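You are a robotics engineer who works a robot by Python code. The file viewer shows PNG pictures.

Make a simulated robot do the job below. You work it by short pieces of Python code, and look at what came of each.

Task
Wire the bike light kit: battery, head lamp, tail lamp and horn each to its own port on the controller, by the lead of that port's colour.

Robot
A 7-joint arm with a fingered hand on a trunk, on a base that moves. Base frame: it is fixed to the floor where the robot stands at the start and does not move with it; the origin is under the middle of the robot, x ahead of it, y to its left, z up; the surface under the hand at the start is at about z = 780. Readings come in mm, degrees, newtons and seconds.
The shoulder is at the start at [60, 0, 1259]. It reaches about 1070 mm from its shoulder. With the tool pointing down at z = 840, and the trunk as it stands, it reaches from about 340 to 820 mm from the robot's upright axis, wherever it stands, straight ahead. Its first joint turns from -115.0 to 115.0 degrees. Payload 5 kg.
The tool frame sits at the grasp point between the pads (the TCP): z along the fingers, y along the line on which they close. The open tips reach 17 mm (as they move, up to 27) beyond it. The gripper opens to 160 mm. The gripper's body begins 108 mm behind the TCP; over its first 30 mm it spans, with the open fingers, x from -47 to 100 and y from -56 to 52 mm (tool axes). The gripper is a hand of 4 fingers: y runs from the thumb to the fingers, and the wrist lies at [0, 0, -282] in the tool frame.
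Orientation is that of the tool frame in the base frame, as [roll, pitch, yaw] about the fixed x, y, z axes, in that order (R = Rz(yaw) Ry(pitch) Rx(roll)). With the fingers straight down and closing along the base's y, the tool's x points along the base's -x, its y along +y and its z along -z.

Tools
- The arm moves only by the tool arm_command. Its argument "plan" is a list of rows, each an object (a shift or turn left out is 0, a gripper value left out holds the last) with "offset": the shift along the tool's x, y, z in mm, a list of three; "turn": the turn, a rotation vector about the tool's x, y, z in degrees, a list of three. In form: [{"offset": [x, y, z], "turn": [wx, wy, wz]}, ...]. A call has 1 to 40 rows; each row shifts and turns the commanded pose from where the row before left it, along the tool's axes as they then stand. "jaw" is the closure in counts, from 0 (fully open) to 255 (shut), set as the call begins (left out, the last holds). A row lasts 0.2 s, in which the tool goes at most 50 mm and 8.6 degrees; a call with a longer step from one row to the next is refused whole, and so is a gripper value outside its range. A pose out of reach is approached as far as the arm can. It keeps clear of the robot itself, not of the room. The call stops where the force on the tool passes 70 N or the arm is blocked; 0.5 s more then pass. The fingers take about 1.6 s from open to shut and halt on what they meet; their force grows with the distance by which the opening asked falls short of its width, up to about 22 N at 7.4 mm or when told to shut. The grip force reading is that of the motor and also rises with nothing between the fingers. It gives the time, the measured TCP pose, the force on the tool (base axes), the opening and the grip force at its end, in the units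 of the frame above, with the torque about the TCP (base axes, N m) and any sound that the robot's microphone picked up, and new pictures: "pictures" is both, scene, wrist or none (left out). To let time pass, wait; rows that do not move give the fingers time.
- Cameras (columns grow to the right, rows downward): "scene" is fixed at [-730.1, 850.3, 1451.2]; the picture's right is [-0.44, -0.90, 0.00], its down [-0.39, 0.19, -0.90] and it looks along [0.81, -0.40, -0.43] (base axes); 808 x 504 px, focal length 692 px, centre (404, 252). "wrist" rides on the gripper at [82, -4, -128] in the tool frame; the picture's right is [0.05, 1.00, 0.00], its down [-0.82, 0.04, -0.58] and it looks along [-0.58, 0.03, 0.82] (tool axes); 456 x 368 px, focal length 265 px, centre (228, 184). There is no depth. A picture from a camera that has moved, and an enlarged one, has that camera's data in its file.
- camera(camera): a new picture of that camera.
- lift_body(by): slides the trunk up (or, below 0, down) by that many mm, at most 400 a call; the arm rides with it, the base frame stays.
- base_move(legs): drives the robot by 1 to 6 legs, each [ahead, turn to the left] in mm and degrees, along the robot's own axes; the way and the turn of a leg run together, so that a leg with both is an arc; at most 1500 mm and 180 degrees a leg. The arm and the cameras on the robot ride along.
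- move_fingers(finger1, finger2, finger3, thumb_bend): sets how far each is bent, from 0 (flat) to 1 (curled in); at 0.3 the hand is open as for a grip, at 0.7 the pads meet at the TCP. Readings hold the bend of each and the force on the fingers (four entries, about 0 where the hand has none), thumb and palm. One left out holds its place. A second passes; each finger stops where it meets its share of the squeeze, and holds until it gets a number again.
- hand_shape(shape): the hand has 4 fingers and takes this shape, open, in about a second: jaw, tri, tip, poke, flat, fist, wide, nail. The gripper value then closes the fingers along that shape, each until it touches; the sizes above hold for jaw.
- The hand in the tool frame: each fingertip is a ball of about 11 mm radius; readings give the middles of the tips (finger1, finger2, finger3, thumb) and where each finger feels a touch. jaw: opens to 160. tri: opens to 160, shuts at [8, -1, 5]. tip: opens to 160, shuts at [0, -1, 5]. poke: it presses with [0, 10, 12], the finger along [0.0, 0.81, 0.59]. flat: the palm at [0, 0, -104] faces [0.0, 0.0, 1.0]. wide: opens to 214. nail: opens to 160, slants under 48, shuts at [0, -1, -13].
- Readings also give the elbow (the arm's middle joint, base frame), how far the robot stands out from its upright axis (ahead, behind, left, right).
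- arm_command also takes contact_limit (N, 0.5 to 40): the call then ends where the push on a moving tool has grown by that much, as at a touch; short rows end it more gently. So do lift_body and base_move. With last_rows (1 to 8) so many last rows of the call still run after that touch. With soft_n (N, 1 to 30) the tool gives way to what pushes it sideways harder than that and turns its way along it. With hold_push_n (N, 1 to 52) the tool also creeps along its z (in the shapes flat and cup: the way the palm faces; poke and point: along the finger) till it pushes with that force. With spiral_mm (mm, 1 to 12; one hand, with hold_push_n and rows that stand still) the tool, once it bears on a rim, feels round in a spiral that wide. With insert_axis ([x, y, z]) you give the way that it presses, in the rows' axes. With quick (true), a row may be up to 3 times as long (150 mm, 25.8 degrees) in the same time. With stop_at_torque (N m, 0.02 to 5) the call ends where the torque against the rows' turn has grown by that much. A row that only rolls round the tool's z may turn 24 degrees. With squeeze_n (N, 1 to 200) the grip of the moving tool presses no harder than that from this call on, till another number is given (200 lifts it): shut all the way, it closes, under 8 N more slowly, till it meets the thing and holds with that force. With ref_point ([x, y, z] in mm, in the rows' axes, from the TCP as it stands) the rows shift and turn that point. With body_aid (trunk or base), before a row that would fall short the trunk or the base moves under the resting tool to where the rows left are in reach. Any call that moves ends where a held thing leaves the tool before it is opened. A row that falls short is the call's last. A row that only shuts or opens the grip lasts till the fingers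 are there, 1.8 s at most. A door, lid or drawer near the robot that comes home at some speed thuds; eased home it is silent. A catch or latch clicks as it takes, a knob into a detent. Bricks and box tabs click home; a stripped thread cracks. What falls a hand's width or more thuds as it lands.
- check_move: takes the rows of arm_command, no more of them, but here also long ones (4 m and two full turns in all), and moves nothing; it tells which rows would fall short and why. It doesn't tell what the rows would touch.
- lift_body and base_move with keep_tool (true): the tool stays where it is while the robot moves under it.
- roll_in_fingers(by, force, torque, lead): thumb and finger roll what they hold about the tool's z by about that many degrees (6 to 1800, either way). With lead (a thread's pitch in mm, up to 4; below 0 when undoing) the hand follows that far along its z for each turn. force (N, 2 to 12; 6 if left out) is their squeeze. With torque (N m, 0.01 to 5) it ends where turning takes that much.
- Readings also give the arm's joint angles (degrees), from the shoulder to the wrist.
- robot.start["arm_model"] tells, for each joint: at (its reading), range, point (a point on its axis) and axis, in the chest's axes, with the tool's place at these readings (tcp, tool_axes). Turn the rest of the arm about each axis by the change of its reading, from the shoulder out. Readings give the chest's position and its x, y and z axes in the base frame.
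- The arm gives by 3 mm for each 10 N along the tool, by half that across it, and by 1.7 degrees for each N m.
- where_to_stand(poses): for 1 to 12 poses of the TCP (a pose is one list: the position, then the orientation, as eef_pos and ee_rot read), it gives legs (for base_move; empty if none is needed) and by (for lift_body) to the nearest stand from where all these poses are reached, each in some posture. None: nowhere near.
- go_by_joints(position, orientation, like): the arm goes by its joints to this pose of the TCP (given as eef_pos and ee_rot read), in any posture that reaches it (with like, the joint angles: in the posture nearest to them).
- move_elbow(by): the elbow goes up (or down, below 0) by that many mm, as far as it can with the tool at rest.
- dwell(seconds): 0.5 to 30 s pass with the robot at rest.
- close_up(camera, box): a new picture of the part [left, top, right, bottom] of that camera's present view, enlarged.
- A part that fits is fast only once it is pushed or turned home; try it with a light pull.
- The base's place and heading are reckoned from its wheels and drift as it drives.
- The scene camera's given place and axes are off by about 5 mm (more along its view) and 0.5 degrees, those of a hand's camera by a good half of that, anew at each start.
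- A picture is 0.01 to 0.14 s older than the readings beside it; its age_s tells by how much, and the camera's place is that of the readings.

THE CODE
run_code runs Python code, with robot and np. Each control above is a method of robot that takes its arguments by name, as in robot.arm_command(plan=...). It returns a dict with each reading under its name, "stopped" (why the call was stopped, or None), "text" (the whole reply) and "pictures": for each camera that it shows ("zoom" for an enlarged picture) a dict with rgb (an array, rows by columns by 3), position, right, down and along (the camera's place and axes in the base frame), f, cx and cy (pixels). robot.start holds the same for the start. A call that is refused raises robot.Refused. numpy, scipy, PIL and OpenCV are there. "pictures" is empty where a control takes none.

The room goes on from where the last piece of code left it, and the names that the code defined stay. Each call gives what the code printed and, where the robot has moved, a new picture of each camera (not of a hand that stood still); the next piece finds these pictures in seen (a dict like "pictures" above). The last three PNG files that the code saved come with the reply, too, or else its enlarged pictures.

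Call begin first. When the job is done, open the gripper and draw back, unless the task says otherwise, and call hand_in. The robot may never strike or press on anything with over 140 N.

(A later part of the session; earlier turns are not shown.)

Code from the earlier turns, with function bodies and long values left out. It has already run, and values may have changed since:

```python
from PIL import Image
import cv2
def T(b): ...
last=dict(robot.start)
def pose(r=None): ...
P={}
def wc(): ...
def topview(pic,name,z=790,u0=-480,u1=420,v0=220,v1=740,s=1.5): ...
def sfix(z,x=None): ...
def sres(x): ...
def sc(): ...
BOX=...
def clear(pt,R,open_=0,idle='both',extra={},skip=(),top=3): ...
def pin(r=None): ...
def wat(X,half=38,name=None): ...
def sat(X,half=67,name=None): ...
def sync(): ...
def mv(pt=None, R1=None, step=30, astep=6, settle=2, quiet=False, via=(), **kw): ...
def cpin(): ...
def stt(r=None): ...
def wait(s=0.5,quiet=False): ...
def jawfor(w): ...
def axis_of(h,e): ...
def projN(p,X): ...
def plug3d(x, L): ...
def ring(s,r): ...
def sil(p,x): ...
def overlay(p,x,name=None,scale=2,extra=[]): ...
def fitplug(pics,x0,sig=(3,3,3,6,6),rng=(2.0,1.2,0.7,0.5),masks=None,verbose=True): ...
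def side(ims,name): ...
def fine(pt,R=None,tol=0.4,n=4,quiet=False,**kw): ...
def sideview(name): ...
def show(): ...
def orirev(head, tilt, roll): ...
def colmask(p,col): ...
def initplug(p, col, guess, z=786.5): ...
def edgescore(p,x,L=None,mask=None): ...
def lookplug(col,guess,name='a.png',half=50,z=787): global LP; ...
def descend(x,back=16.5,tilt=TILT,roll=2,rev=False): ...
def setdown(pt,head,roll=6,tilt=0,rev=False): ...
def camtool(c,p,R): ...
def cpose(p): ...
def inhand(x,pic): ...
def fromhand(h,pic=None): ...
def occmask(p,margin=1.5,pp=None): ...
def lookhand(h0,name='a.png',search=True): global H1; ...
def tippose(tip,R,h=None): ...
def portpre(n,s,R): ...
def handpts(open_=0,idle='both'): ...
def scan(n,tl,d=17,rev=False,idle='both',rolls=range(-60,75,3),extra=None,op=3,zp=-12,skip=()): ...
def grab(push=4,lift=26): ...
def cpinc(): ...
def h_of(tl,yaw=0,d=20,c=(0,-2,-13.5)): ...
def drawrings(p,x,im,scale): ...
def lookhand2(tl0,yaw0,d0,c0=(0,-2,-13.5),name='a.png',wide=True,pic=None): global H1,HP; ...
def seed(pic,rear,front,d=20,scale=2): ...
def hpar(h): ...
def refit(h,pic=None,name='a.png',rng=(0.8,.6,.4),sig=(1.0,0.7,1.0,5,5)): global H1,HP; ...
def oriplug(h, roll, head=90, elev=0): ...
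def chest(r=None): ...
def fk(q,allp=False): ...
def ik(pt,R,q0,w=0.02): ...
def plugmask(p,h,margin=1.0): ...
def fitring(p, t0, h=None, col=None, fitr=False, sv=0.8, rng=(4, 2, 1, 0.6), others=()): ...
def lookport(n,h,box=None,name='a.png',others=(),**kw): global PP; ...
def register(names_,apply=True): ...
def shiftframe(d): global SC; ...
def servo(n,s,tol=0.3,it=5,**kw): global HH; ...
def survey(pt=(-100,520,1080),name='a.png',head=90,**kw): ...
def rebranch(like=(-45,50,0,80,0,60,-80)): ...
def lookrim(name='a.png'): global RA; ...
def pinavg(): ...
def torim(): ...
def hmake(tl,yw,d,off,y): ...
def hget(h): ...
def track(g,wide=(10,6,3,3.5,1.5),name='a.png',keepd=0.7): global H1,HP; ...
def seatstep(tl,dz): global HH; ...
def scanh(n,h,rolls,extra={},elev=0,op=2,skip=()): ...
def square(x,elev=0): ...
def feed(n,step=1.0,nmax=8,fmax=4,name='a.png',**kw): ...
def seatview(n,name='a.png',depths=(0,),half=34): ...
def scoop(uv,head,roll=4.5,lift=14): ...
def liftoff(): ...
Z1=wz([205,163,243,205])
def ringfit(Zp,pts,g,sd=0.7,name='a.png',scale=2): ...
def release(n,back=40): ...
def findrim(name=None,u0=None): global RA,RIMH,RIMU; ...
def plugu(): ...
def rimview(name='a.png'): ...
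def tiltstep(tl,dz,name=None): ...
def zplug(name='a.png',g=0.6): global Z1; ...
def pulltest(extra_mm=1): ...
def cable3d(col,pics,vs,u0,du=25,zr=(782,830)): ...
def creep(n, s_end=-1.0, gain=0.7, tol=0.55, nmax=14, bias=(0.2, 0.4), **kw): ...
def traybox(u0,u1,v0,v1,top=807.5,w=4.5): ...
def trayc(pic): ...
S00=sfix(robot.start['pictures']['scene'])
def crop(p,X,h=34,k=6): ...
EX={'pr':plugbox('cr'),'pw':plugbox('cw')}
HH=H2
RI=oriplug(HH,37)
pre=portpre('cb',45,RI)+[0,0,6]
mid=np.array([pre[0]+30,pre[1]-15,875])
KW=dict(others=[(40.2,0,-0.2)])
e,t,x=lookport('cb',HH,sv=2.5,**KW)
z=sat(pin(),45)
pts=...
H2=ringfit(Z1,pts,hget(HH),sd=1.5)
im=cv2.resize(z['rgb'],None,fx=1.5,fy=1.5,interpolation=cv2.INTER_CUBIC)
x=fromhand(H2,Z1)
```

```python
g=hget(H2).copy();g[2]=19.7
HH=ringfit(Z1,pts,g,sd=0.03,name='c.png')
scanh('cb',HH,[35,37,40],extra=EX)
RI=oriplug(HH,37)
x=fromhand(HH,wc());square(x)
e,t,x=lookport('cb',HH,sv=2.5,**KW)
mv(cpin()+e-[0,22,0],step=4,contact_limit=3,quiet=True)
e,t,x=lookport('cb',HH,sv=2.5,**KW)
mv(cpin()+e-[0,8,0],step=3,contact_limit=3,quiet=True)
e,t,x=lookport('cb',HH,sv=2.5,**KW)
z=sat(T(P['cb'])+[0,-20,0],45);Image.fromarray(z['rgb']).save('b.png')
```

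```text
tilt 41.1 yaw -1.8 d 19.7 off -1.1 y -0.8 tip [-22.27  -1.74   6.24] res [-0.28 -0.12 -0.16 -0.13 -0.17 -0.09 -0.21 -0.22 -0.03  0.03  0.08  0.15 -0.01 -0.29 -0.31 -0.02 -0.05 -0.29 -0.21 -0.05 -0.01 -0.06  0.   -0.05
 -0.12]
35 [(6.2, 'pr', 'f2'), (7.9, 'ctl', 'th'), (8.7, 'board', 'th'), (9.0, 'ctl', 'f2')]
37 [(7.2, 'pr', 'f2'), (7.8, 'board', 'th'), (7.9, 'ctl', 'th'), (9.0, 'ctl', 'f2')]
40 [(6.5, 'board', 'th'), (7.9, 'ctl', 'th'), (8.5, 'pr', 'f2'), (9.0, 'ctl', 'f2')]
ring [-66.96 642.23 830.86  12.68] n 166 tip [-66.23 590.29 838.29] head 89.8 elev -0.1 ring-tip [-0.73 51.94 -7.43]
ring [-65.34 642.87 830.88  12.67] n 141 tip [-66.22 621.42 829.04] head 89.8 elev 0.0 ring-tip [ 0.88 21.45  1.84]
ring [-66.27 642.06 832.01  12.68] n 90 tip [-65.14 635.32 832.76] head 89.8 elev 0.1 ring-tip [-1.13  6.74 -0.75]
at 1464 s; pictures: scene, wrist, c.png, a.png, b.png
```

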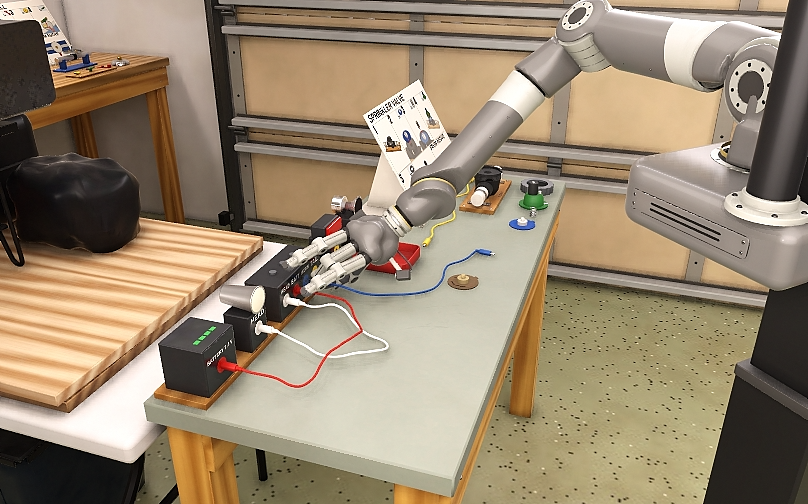

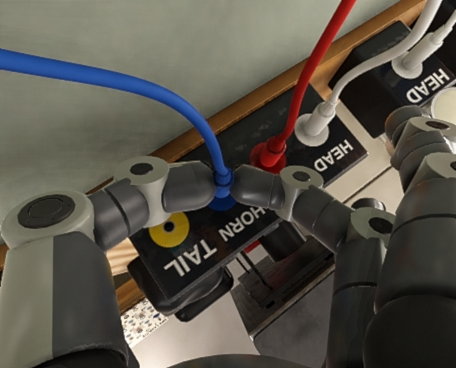

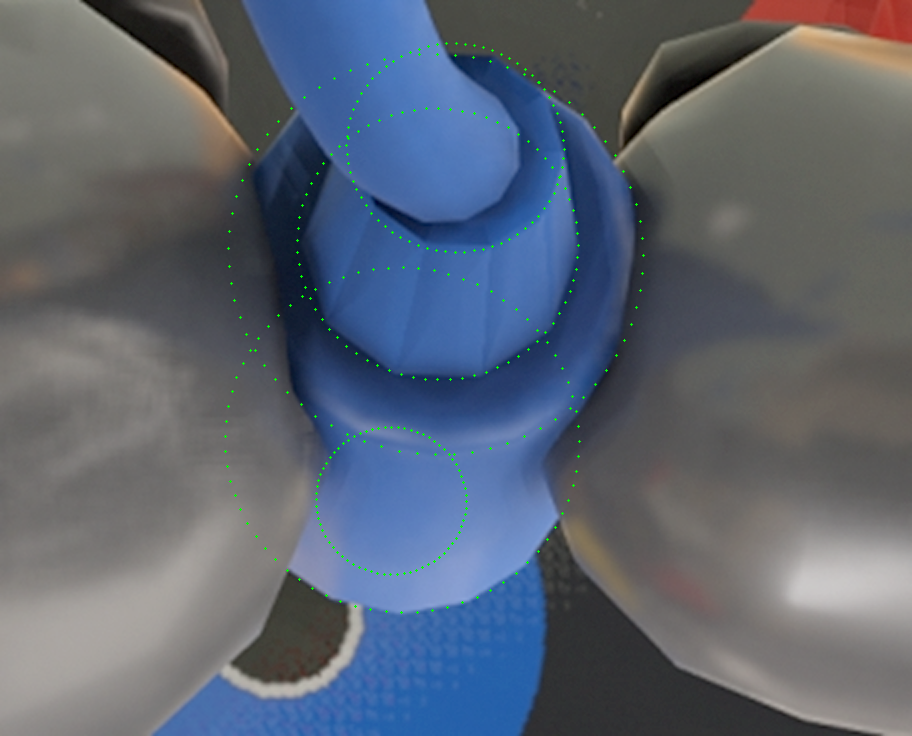

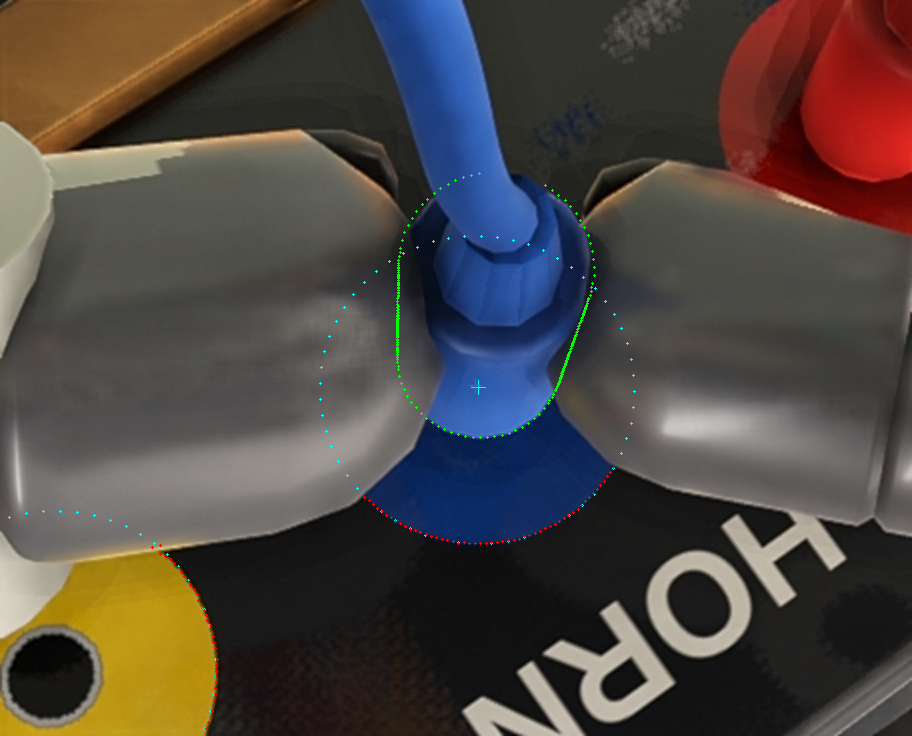

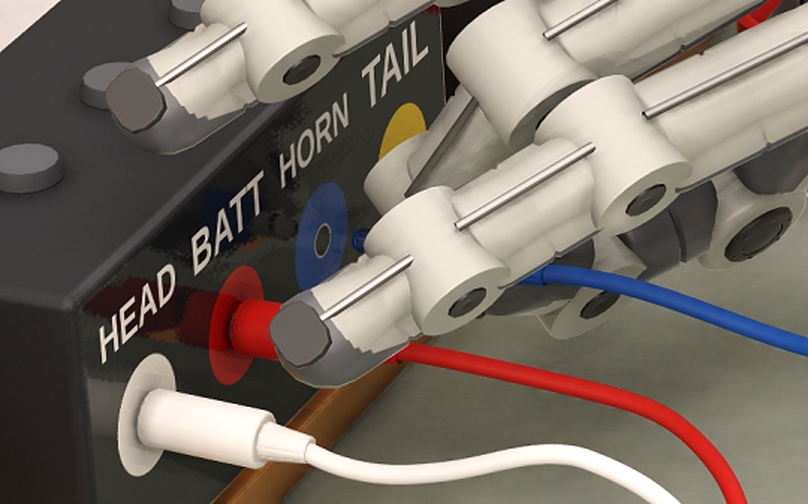

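```python
print(BOX)
p,R=pose()
for f_ in last['fingertips']: print(T(p+R@np.array(f_)))
z=sat([-80,670,865],70)
top=BOX['ctl'][5]
im=z['rgb'].copy()
Image.fromarray(im).save('a.png')
for px in [(30,160)]: pass
print(top)
```

```text
{'bat': [np.float64(-404.9), np.float64(-318.9), np.float64(639.7), np.float64(721.7), np.float64(780.0), np.float64(876.0)], 'hbox': [np.float64(-275.9), np.float64(-216.9), np.float64(639.7), np.float64(701.7), np.float64(780.0), np.float64(863.0)], 'ctl': [np.float64(-171.9), np.float64(1.1), np.float64(639.7), np.float64(721.7), np.float64(780.0), np.float64(871.0)], 'tail': [np.float64(45.1), np.float64(115.1), np.float64(638.7), np.float64(701.7), np.float64(780.0), np.float64(896.0)], 'hornb': [np.float64(166.1), np.float64(223.1), np.float64(639.7), np.float64(701.7), np.float64(780.0), np.float64(863.0)], 'board': [np.float64(-414.9), np.float64(246.1), np.float64(631.7), np.float64(736.7), np.float64(780.0), np.float64(795.0)], 'tray': [np.float64(103.1), np.float64(211.1), np.float64(485.7), np.float64(615.7), np.float64(780.0), np.float64(809.0)], 'disc': [np.float64(81.1), np.float64(145.1), np.float64(343.7), np.float64(407.7), np.float64(780.0), np.float64(792.0)], 'disck': [np.float64(100.1), np.float64(125.1), np.float64(361.7), np.float64(387.7), np.float64(780.0), np.float64(808.0)], 'valve': [np.float64(488.1), np.float64(723.1), np.float64(391.7), np.float64(483.7), np.float64(780.0), np.float64(880.0)], 'dia': [np.float64(415.1), np.float64(483.1), np.float64(283.7), np.float64(347.7), np.float64(780.0), np.float64(808.0)], 'table': [np.float64(-421.9), np.float64(823.1), np.float64(233.7), np.float64(741.7), np.float64(700.0), np.float64(780.0)], 'card0': [np.float64(348.1), np.float64(803.1), np.float64(529.7), np.float64(726.7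), np.float64(780.0), np.float64(800.0)], 'card1': [np.float64(348.1), np.float64(803.1), np.float64(539.7), np.float64(726.7), np.float64(800.0), np.float64(820.0)], 'card2': [np.float64(348.1), np.float64(803.1), np.float64(549.7), np.float64(726.7), np.float64(820.0), np.float64(840.0)], 'card3': [np.float64(348.1), np.float64(803.1), np.float64(559.7), np.float64(726.7), np.float64(840.0), np.float64(860.0)], 'card4': [np.float64(348.1), np.float64(803.1), np.float64(569.7), np.float64(726.7), np.float64(860.0), np.float64(880.0)], 'card5': [np.float64(348.1), np.float64(803.1), np.float64(579.7), np.float64(726.7), np.float64(880.0), np.float64(900.0)], 'card6': [np.float64(348.1), np.float64(803.1), np.float64(589.7), np.float64(726.7), np.float64(900.0), np.float64(920.0)], 'card7': [np.float64(348.1), np.float64(803.1), np.float64(599.7), np.float64(726.7), np.float64(920.0), np.float64(940.0)], 'card8': [np.float64(348.1), np.float64(803.1), np.float64(609.7), np.float64(726.7), np.float64(940.0), np.float64(960.0)], 'card9': [np.float64(348.1), np.float64(803.1), np.float64(619.7), np.float64(726.7), np.float64(960.0), np.float64(980.0)], 'card10': [np.float64(348.1), np.float64(803.1), np.float64(629.7), np.float64(726.7), np.float64(980.0), np.float64(1000.0)], 'card11': [np.float64(348.1), np.float64(803.1), np.float64(639.7), np.float64(726.7), np.float64(1000.0), np.float64(1020.0)], 'card12': [np.float64(348.1), np.float64(803.1), np.float64(649.7), np.float64(726.7), np.float64(1020.0), np.float64(1040.0)], 'card13': [np.float64(348.1), np.float64(803.1), np.float64(659.7), np.float64(726.7), np.float64(1040.0), np.float64(1060.0)], 'lamp0': [np.float64(-271.5311085703712), np.float64(-220.26889142962875), np.float64(634.7), np.float64(711.7), np.float64(877.9001143498857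), np.float64(893.0998856501143)], 'lamp1': [np.float64(-268.9836477965032), np.float64(-222.81635220349682), np.float64(634.7), np.float64(711.7), np.float64(871.75), np.float64(899.25)], 'lamp2': [np.float64(-264.9312229202569), np.float64(-226.86877707974304), np.float64(634.7), np.float64(711.7), np.float64(866.4687770797431), np.float64(904.5312229202569)], 'lamp3': [np.float64(-259.65), np.float64(-232.15), np.float64(634.7), np.float64(711.7), np.float64(862.4163522034968), np.float64(908.5836477965032)], 'lamp4': [np.float64(-253.4998856501143), np.float64(-238.30011434988572), np.float64(634.7), np.float64(711.7), np.float64(859.8688914296288), np.float64(911.1311085703712)], 'horn0': [np.float64(168.38592851648423), np.float64(220.61407148351577), np.float64(635.7), np.float64(711.7), np.float64(879.2707048273345), np.float64(894.7292951726655)], 'horn1': [np.float64(170.9833395016046), np.float64(218.0166604983954), np.float64(635.7), np.float64(711.7), np.float64(873.0), np.float64(901.0)], 'horn2': [np.float64(175.11522368914976), np.float64(213.88477631085024), np.float64(635.7), np.float64(711.7), np.float64(867.6152236891497), np.float64(906.3847763108503)], 'horn3': [np.float64(180.5), np.float64(208.5), np.float64(635.7), np.float64(711.7), np.float64(863.4833395016046), np.float64(910.5166604983954)], 'horn4': [np.float64(186.77070482733447), np.float64(202.22929517266553), np.float64(635.7), np.float64(711.7), np.float64(860.8859285164842), np.float64(913.1140714835158)]}
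[-161.88  591.29  862.07]
[-76.79 604.13 836.45]
[-138.49  636.18  894.47]
[-52.99 603.84 822.11]
871.0
at 1464 s; pictures: a.png
```

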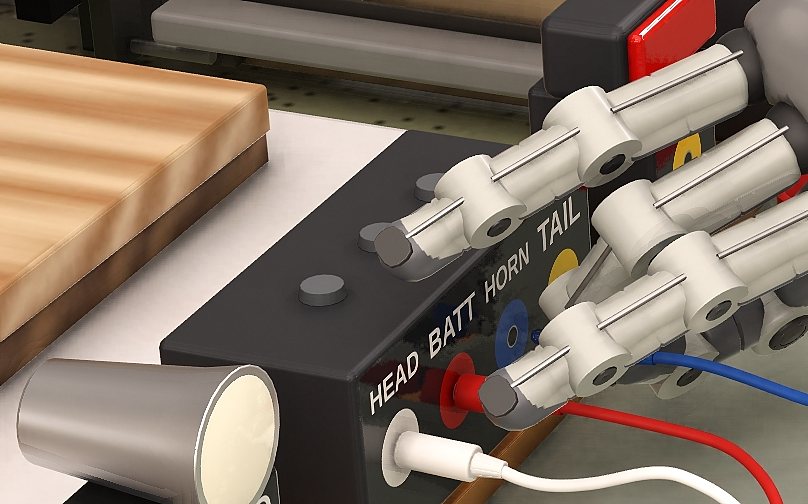

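```python
creep('cb',**KW)
z=sat(T(P['cb'])+[0,-20,0],35);Image.fromarray(z['rgb']).save('b.png')
```

```text
ring [-66.27 642.05 832.01  12.68] n 90 tip [-65.14 635.32 832.76] head 89.8 elev 0.1 ring-tip [-1.13  6.72 -0.75]
ring [-66.72 642.74 831.7   12.68] n 98 tip [-66.32 638.56 831.28] head 89.8 elev -0.1 ring-tip [-0.39  4.18  0.42]
ring [-66.16 641.57 831.48  12.68] n 92 tip [-66.5  639.53 831.6 ] head 89.7 elev -0.0 ring-tip [ 0.34  2.04 -0.12]
ring [-66.19 641.38 831.58  12.68] n 93 tip [-66.6  639.45 831.49] head 89.8 elev -0.0 ring-tip [0.42 1.93 0.09]
ring [-66.25 641.69 832.62  12.68] n 92 tip [-67.02 640.76 832.3 ] head 89.9 elev 0.0 ring-tip [0.76 0.93 0.32]
ring [-66.62 641.58 830.26  12.68] n 98 tip [-67.52 641.87 829.66] head 89.7 elev 0.0 ring-tip [ 0.9  -0.29  0.59]
ring [-66.15 641.23 831.17  12.68] n 92 tip [-66.07 642.96 830.38] head 89.7 elev 0.0 ring-tip [-0.08 -1.73  0.78]
touch [-0.39 -1.93  0.2 ]
at 1472 s; pictures: scene, wrist, a.png, b.png
```

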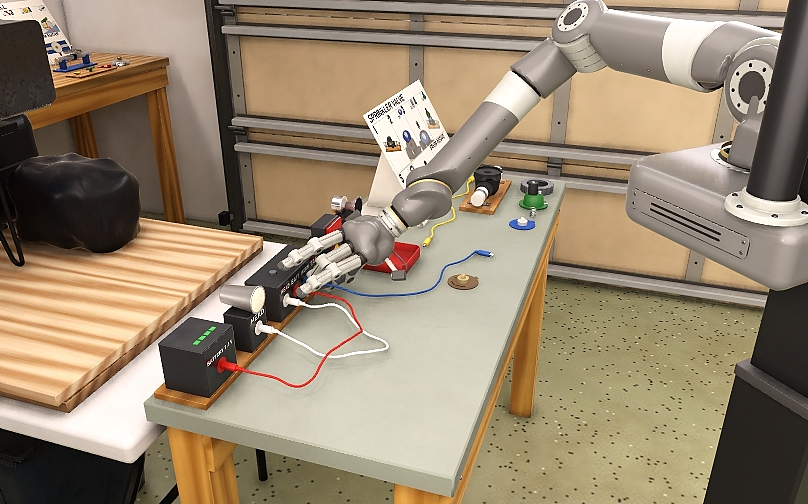

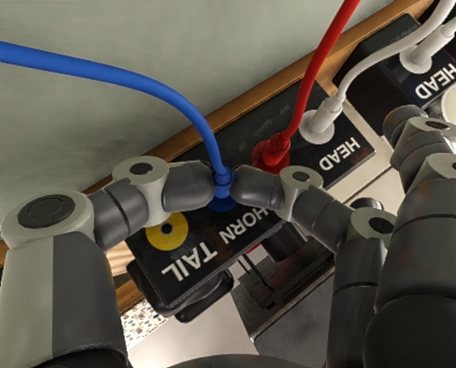

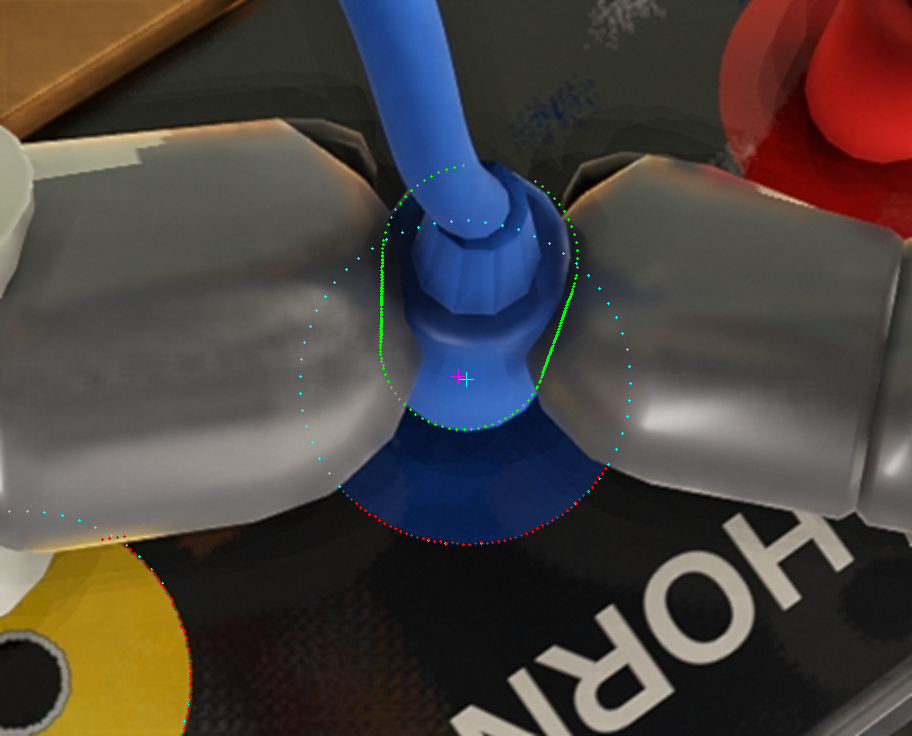

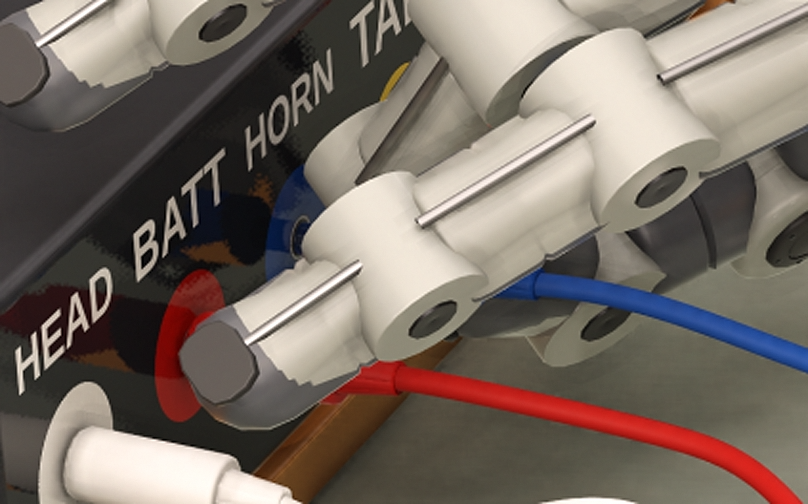

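```python
mv(cpin()+[0,0,0.4],step=1,settle=3,quiet=True);print(T(last['mean force']))
feed('cb',step=1.0,nmax=4,fmax=4.5,**KW)
```

```text
[ 0.15 -0.95  0.18]
ring [-67.46 640.84 832.09  12.68] n 83 tip [-67.64 643.2  831.95] head 89.7 elev 0.0 ring-tip [ 0.18 -2.36  0.14]
   F [-0.37 -2.22 -0.52] ff [0.0, 19.2, 0.1, 0.0, 19.8, 0.0] w 5.0 [None, [-0.2, 4.0, -11.0], None, [-0.2, -8.0, -12.1]] []
ring [-66.06 641.54 831.43  12.69] n 79 tip [-66.07 644.83 831.31] head 89.8 elev 0.1 ring-tip [ 0.01 -3.29  0.12]
   F [-0.88 -3.6  -0.32] ff [0.1, 19.9, 0.1, 0.0, 19.5, 0.1] w 4.9 [None, [-0.3, 4.0, -10.2], None, [-0.2, -8.1, -12.4]] []
ring [-66.26 640.62 831.41  12.69] n 81 tip [-66.31 644.87 830.98] head 89.7 elev 0.1 ring-tip [ 0.05 -4.25  0.43]
   F [-0.88 -4.99  0.84] ff [0.0, 20.4, 0.0, 0.0, 19.5, 0.1] w 4.9 [None, [-0.9, 4.3, -10.4], None, [1.4, -8.8, -12.6]] []
at 1476 s; pictures: scene, wrist, a.png
```

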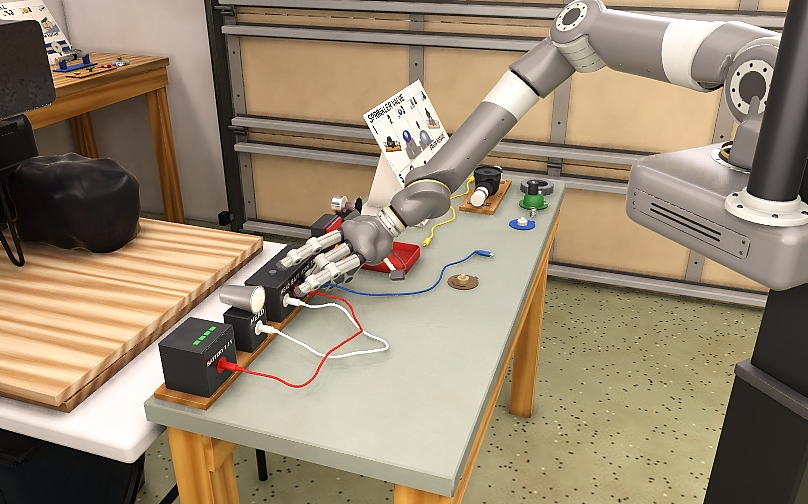

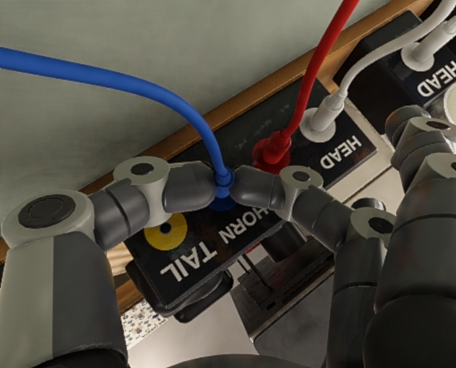

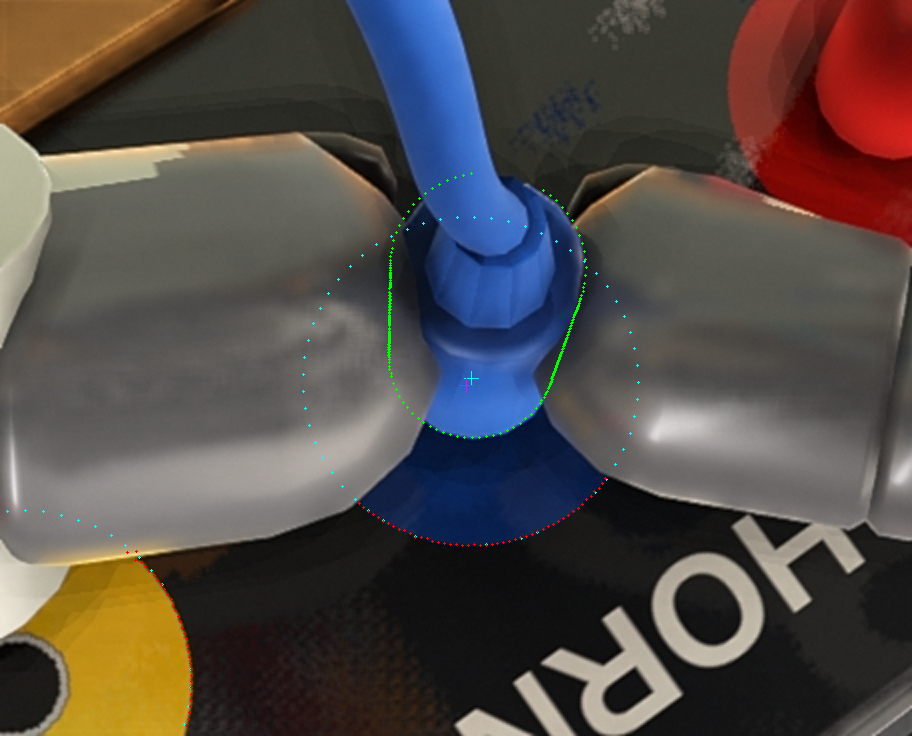

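```python
z=seatview('cb',name='b.png',depths=(9.5,5),half=24)
zplug('a.png',g=0.55)
print(last['text'])
```

```text
t: 1476.4
eef_pos: [395.6, 488.1, 823.4]
ee_rot: [133.8, 32.6, -162.7]
wrist_force: [-4.4, -3.4, 0.6]
mean force: [-4.18, -2.86, 0.84]
torque: [-0.01, -0.05, 0.0]
grip_width: 4.9
grip_force: 22.4
shape: nail
bend: [0.27, 0.74, 0.27, 0.59]
finger forces: [0.0, 20.4, 0.0, 0.0, 19.5, 0.1]
fingertips: [[29.9, 93.9, 5.4], [-0.1, 10.5, -11.5], [-29.8, 94.2, 5.2], [0.3, -17.2, -13.6]]
touch: [-, [-0.9, 4.3, -10.4], -, [1.4, -8.8, -12.6]]
joint angles: [2.7, 84.1, 41.4, 86.6, -89.7, -14.1, -24.9]
elbow: [250.4, 10.0, 1272.3]
joints allow a turn about the tool's z of: [190.0, -200.0]
trunk travel left (down, up): [-867.0, 123.0]
robot x, y, heading: [-197.7, 2.1, 0.1]
stands out: [648.0, 302.0, 565.0, 345.0]
chest position: [-197.6, -0.2, 1261.9]
chest axes: [[1.0, 0.0021, 0.0003], [-0.0021, 1.0, 0.0001], [-0.0003, -0.0001, 1.0]]
at 1476 s; pictures: b.png, a.png
```

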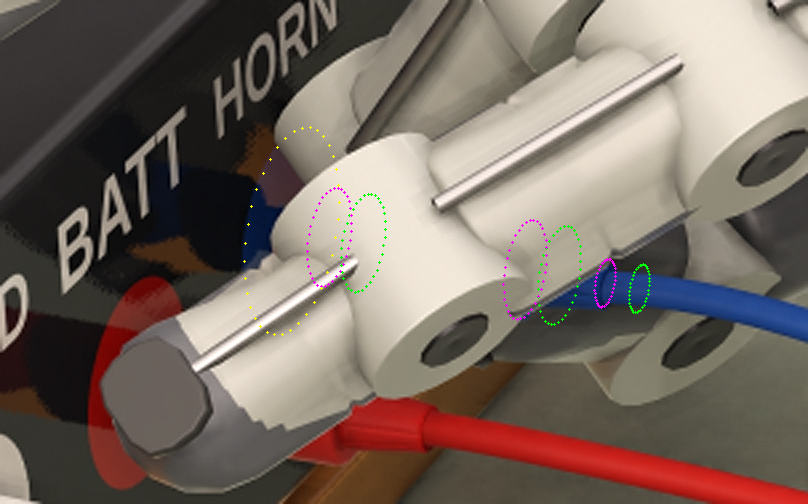

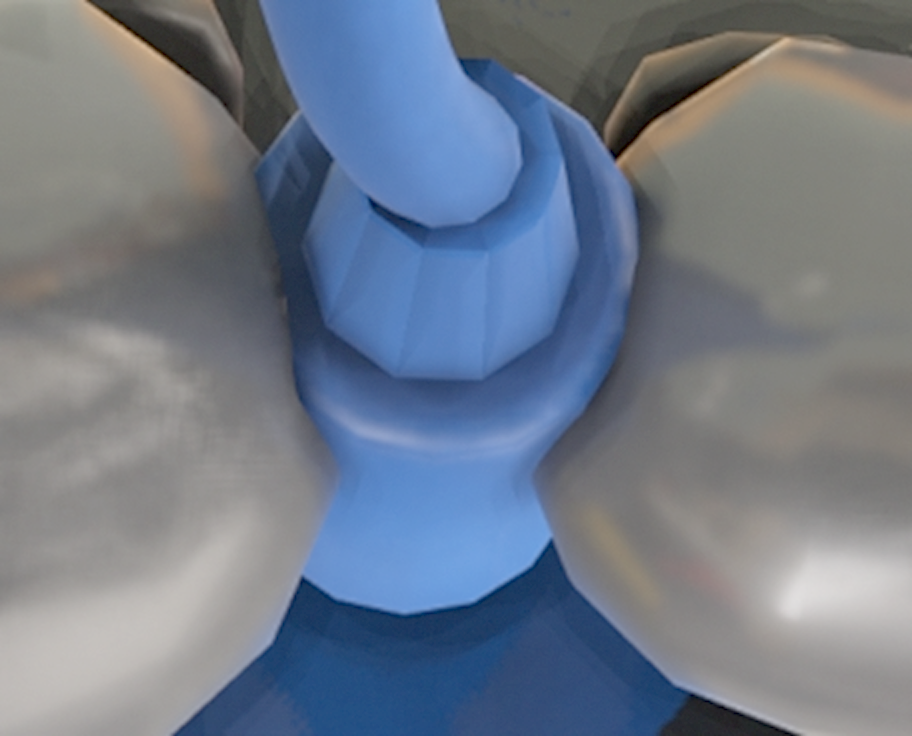

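```python
mv(cpin()+[-0.3,0,0],step=1,settle=1,quiet=True)
feed('cb',step=1.0,nmax=9,fmax=12,**KW)
z=seatview('cb',name='b.png',depths=(0,5),half=24)
```

```text
ring [-66.18 640.47 831.36  12.69] n 80 tip [-66.41 645.17 831.  ] head 89.6 elev -0.0 ring-tip [ 0.23 -4.7   0.37]
   F [ 0.25 -6.21  0.23] ff [0.0, 20.0, 0.1, 0.0, 20.7, 0.0] w 4.9 [None, [0.1, 4.7, -9.8], None, [0.2, -8.6, -12.5]] []
ring [-66.21 640.61 831.36  12.68] n 82 tip [-66.3  645.5  831.06] head 89.7 elev -0.0 ring-tip [ 0.09 -4.89  0.3 ]
   F [-1.22 -6.86 -0.24] ff [0.1, 20.5, 0.1, 0.0, 20.5, 0.1] w 4.9 [None, [-0.3, 4.3, -10.6], None, [0.2, -7.3, -12.3]] []
ring [-67.09 640.67 831.26  12.69] n 75 tip [-66.91 646.66 831.3 ] head 89.8 elev 0.0 ring-tip [-0.17 -5.98 -0.04]
   F [-1.05 -8.57 -0.26] ff [0.0, 21.0, 0.0, 0.1, 20.8, 0.0] w 5.0 [None, [-1.3, 4.5, -9.5], None, [0.4, -8.4, -12.4]] []
ring [-67.1  640.67 831.23  12.69] n 73 tip [-66.9  647.22 831.25] head 89.8 elev 0.0 ring-tip [-0.2  -6.55 -0.02]
   F [ -1.11 -10.08  -0.2 ] ff [0.1, 21.4, 0.0, 0.0, 21.0, 0.0] w 5.0 [None, [-1.3, 3.7, -8.7], None, [-0.8, -8.2, -11.6]] []
ring [-66.9  641.48 831.75  12.69] n 69 tip [-66.7  650.08 831.75] head 89.9 elev 0.0 ring-tip [-0.2 -8.6 -0. ]
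   F [-1.29 -7.86 -0.2 ] ff [0.0, 21.5, 0.0, 0.1, 20.7, 0.0] w 5.0 [None, [-0.9, 3.1, -8.9], None, [0.3, -7.7, -11.6]] []
ring [-67.49 641.35 831.81  12.69] n 67 tip [-67.18 650.91 832.09] head 89.7 elev -0.1 ring-tip [-0.31 -9.56 -0.28]
   F [-0.8  -7.43 -2.1 ] ff [0.0, 21.1, 0.0, 0.0, 21.9, 0.0] w 4.8 [None, [-0.4, 4.3, -10.0], None, [-1.1, -7.7, -11.3]] ['heard: snap']
at 1484 s; pictures: scene, wrist, a.png, b.png
```

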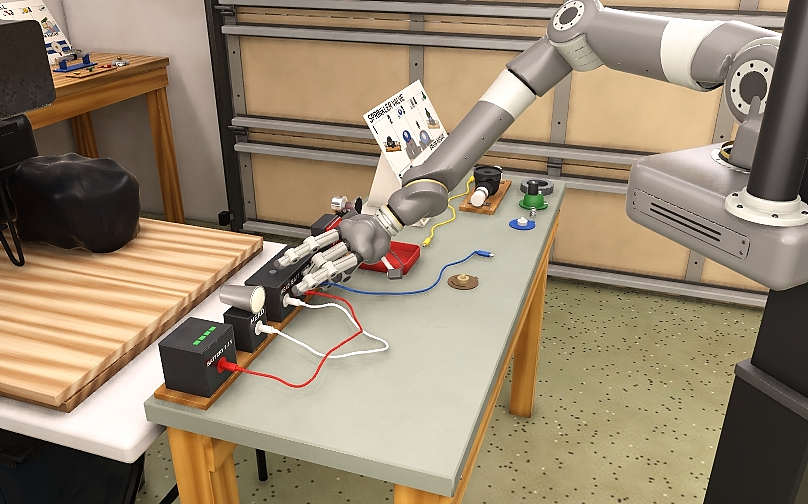

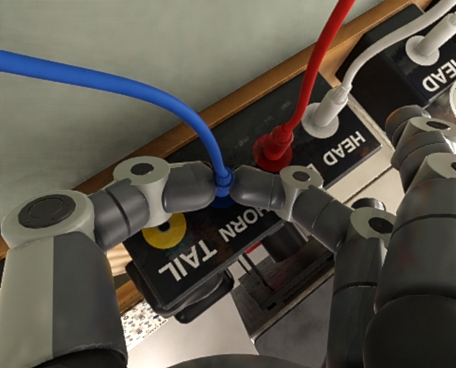

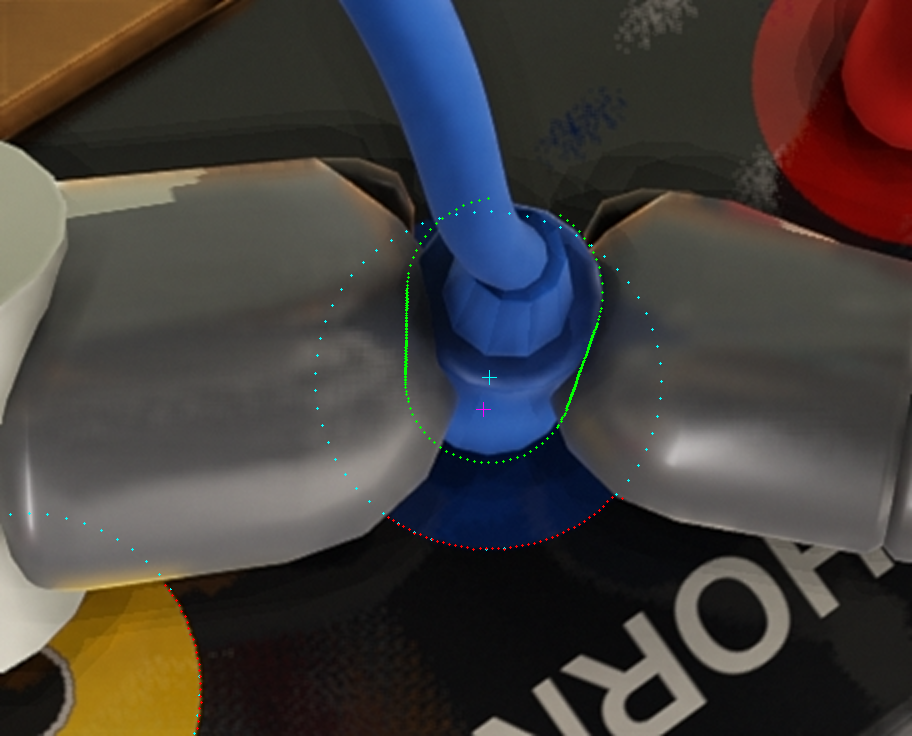

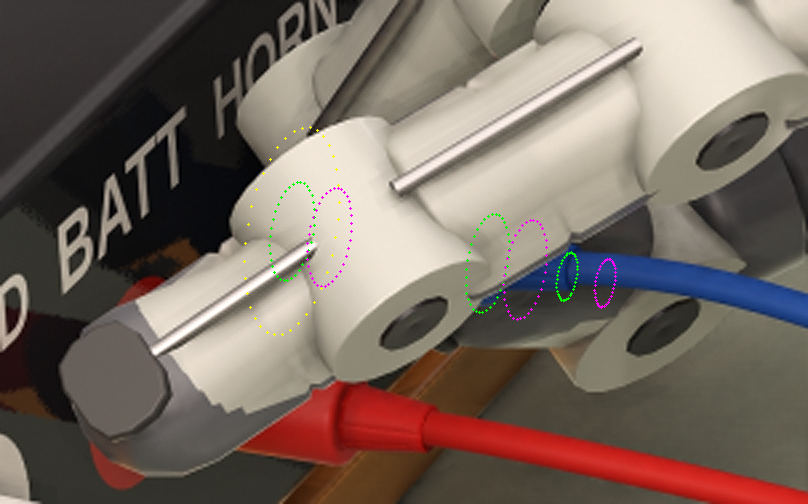

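```python
pulltest()
z=seatview('cb',name='b.png',depths=(0,5),half=24)
for op in (2,8,10): print(op,clear(pin(),pose()[1],op,'both',extra=EX,top=4))
```

```text
push [-65.76 620.98 830.78] [-2.38 -7.88  0.29]
[-65.69 620.9  831.17] [-1.3  -4.76 -1.88] []
[-64.84 621.77 832.47] [-2.21 -2.88 -1.61] []
[-65.   621.46 832.17] [-1.01  1.42 -0.18] []
[-65.78 621.52 830.37] [-0.37  2.85 -0.34] []
[ 0.1   0.28 -1.57]
2 [(14.7, 'ctl', 'th'), (15.7, 'ctl', 'f2'), (16.8, 'pr', 'f2'), (17.3, 'board', 'th')]
8 [(14.6, 'ctl', 'th'), (15.0, 'board', 'th'), (15.5, 'pr', 'f2'), (15.9, 'ctl', 'f2')]
10 [(14.2, 'board', 'th'), (14.5, 'ctl', 'th'), (15.2, 'pr', 'f2'), (15.9, 'ctl', 'f2')]
at 1492 s; pictures: scene, wrist, b.png
```

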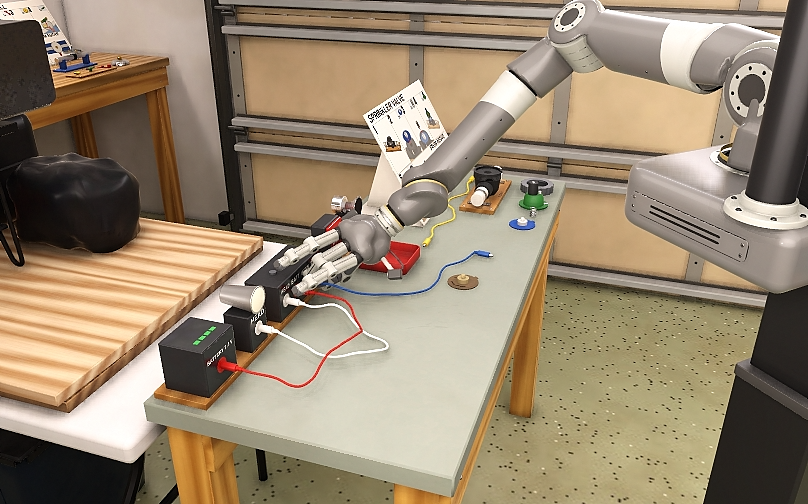

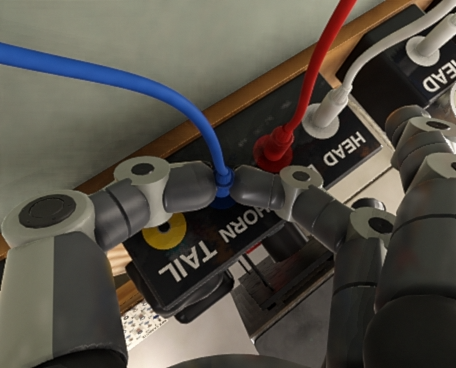

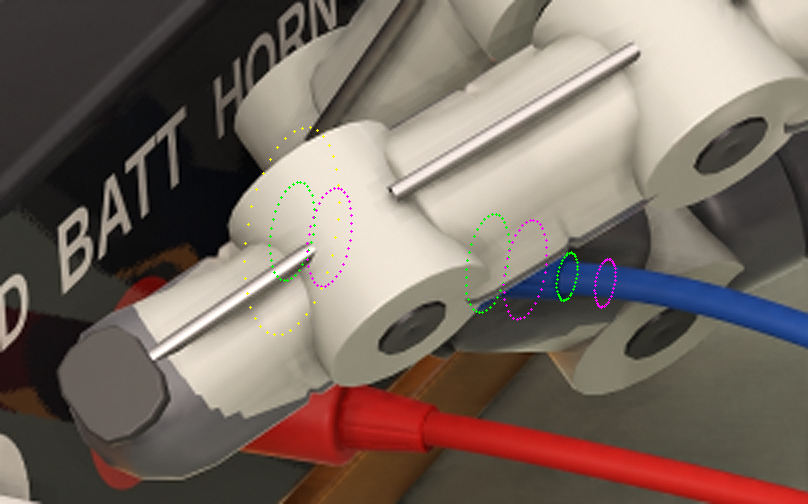

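```python
release('cb')
mv(cpin()+[15,-30,70],step=10)
z=seatview('cb',name='a.png',depths=(0,5))
A=survey(pt=(230,480,1080),name='b.png',u0=-120,u1=760,v0=230,v1=700,s=1.4)
```

```text
t 1493.7 pin [-65.77 621.81 830.47] err [-1.05 -0.71  0.16] [-0.17  0.44 -0.24] F [-0.71 -0.01  1.5 ] w 20.0 gf 0.1 ff [0.0, 0.0, 0.0, 0.1, 0.0, 0.1]  
nail [[29.9, 123.1, -13.0], [-0.3, 20.2, -12.3], [-30.5, 124.1, -15.0], [-0.3, -22.3, -14.1]] w 20.0 gf 0.1 [0.0, 0.0, 0.0, 0.1, 0.0, 0.1] None
t 1496.5 pin [-47.85 594.8  854.57] err [-1.92 -1.4   0.74] [-0.17  0.44 -0.24] F [0.42 0.57 0.3 ] w 20.0 gf 0.1 ff [0.1, 0.1, 0.1, 0.0, 0.0, 0.0]  
t 1498.7 pin [-30.95 563.73 925.47] err [-0.01 -2.46  1.64] [-0.17  0.44 -0.24] F [-0.99  0.41  0.1 ] w 20.0 gf 0.0 ff [0.1, 0.0, 0.1, 0.1, 0.0, 0.0]
at 1503 s; pictures: scene, wrist, a.png, b.png
```

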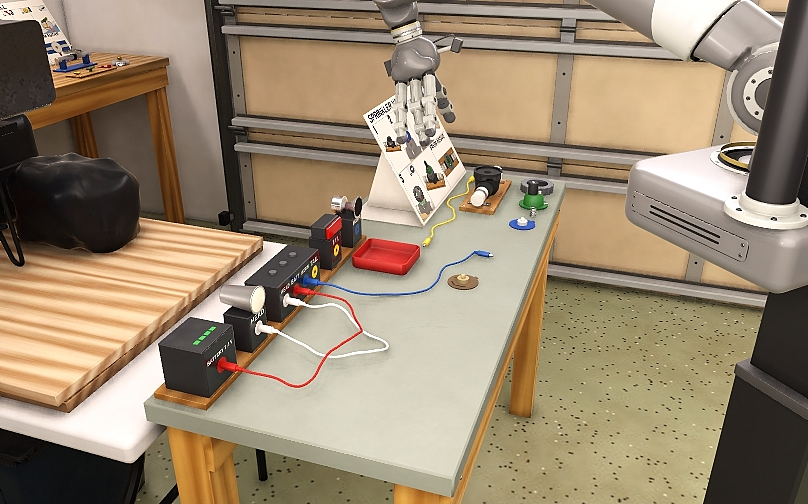

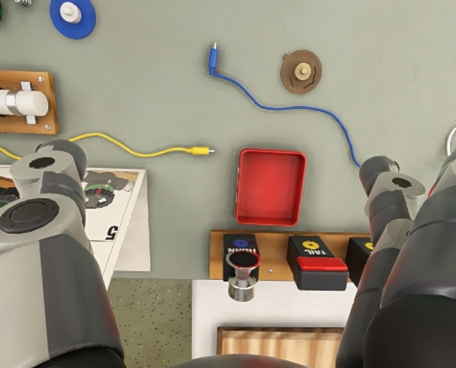

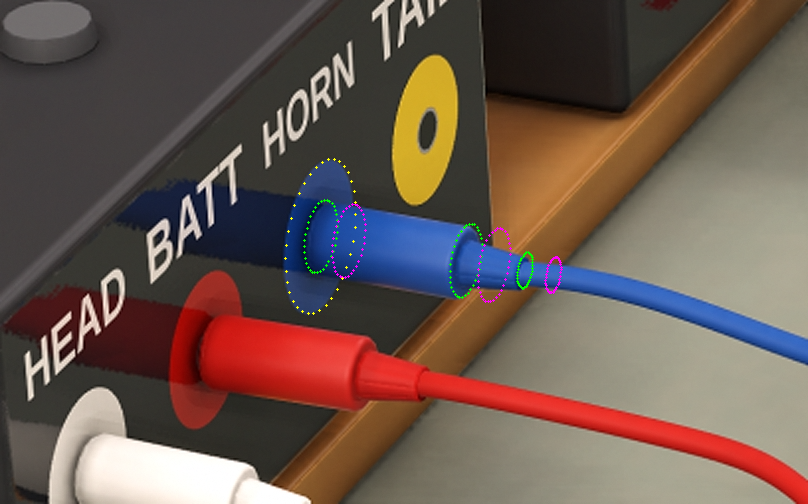

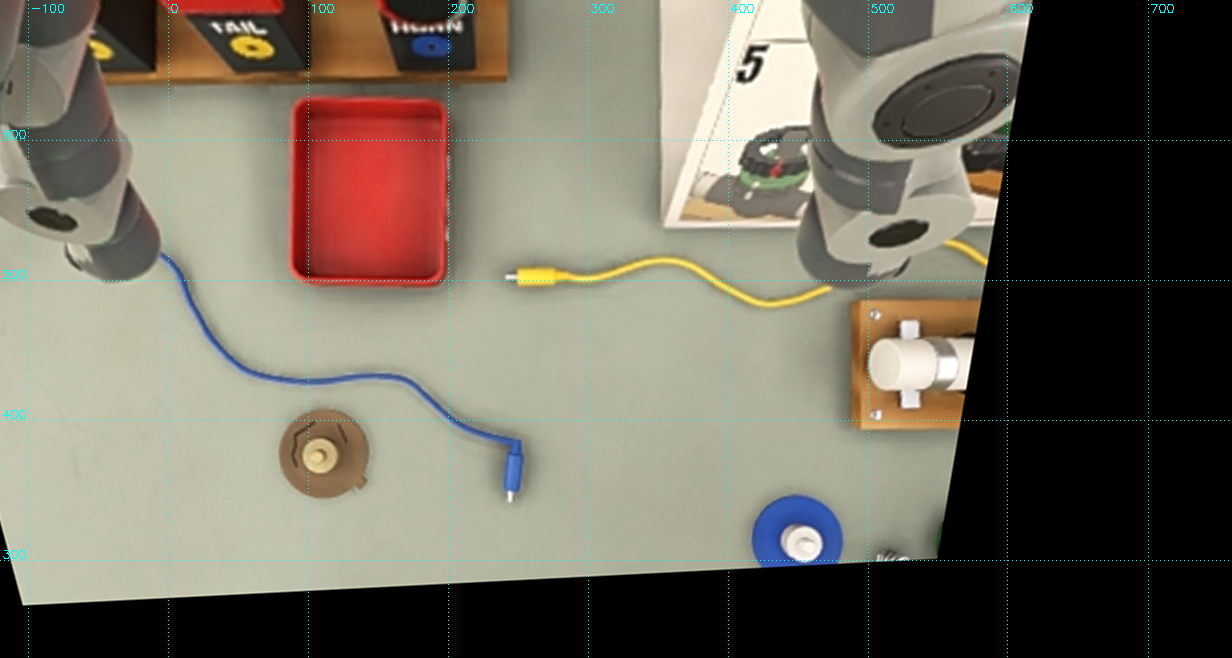

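```python
topview(A,'a.png',z=807,u0=40,u1=260,v0=460,v1=680,s=4)
S1=sc()
print(trayc(sfix(S00) if False else S00) if 'S00' in globals() else None)
print(trayc(S1))
Image.fromarray(np.hstack([crop(S00,[150,555,795],45,5),crop(S1,[150,555,795],45,5)])).save('b.png')
```

```text
(np.float64(388.8937198067633), np.float64(254.7536231884058), np.int64(355), np.int64(422), np.int64(237), np.int64(273))
(np.float64(385.5788072417465), np.float64(255.9808306709265), np.int64(351), np.int64(419), np.int64(238), np.int64(274))
at 1503 s; pictures: a.png, b.png
```

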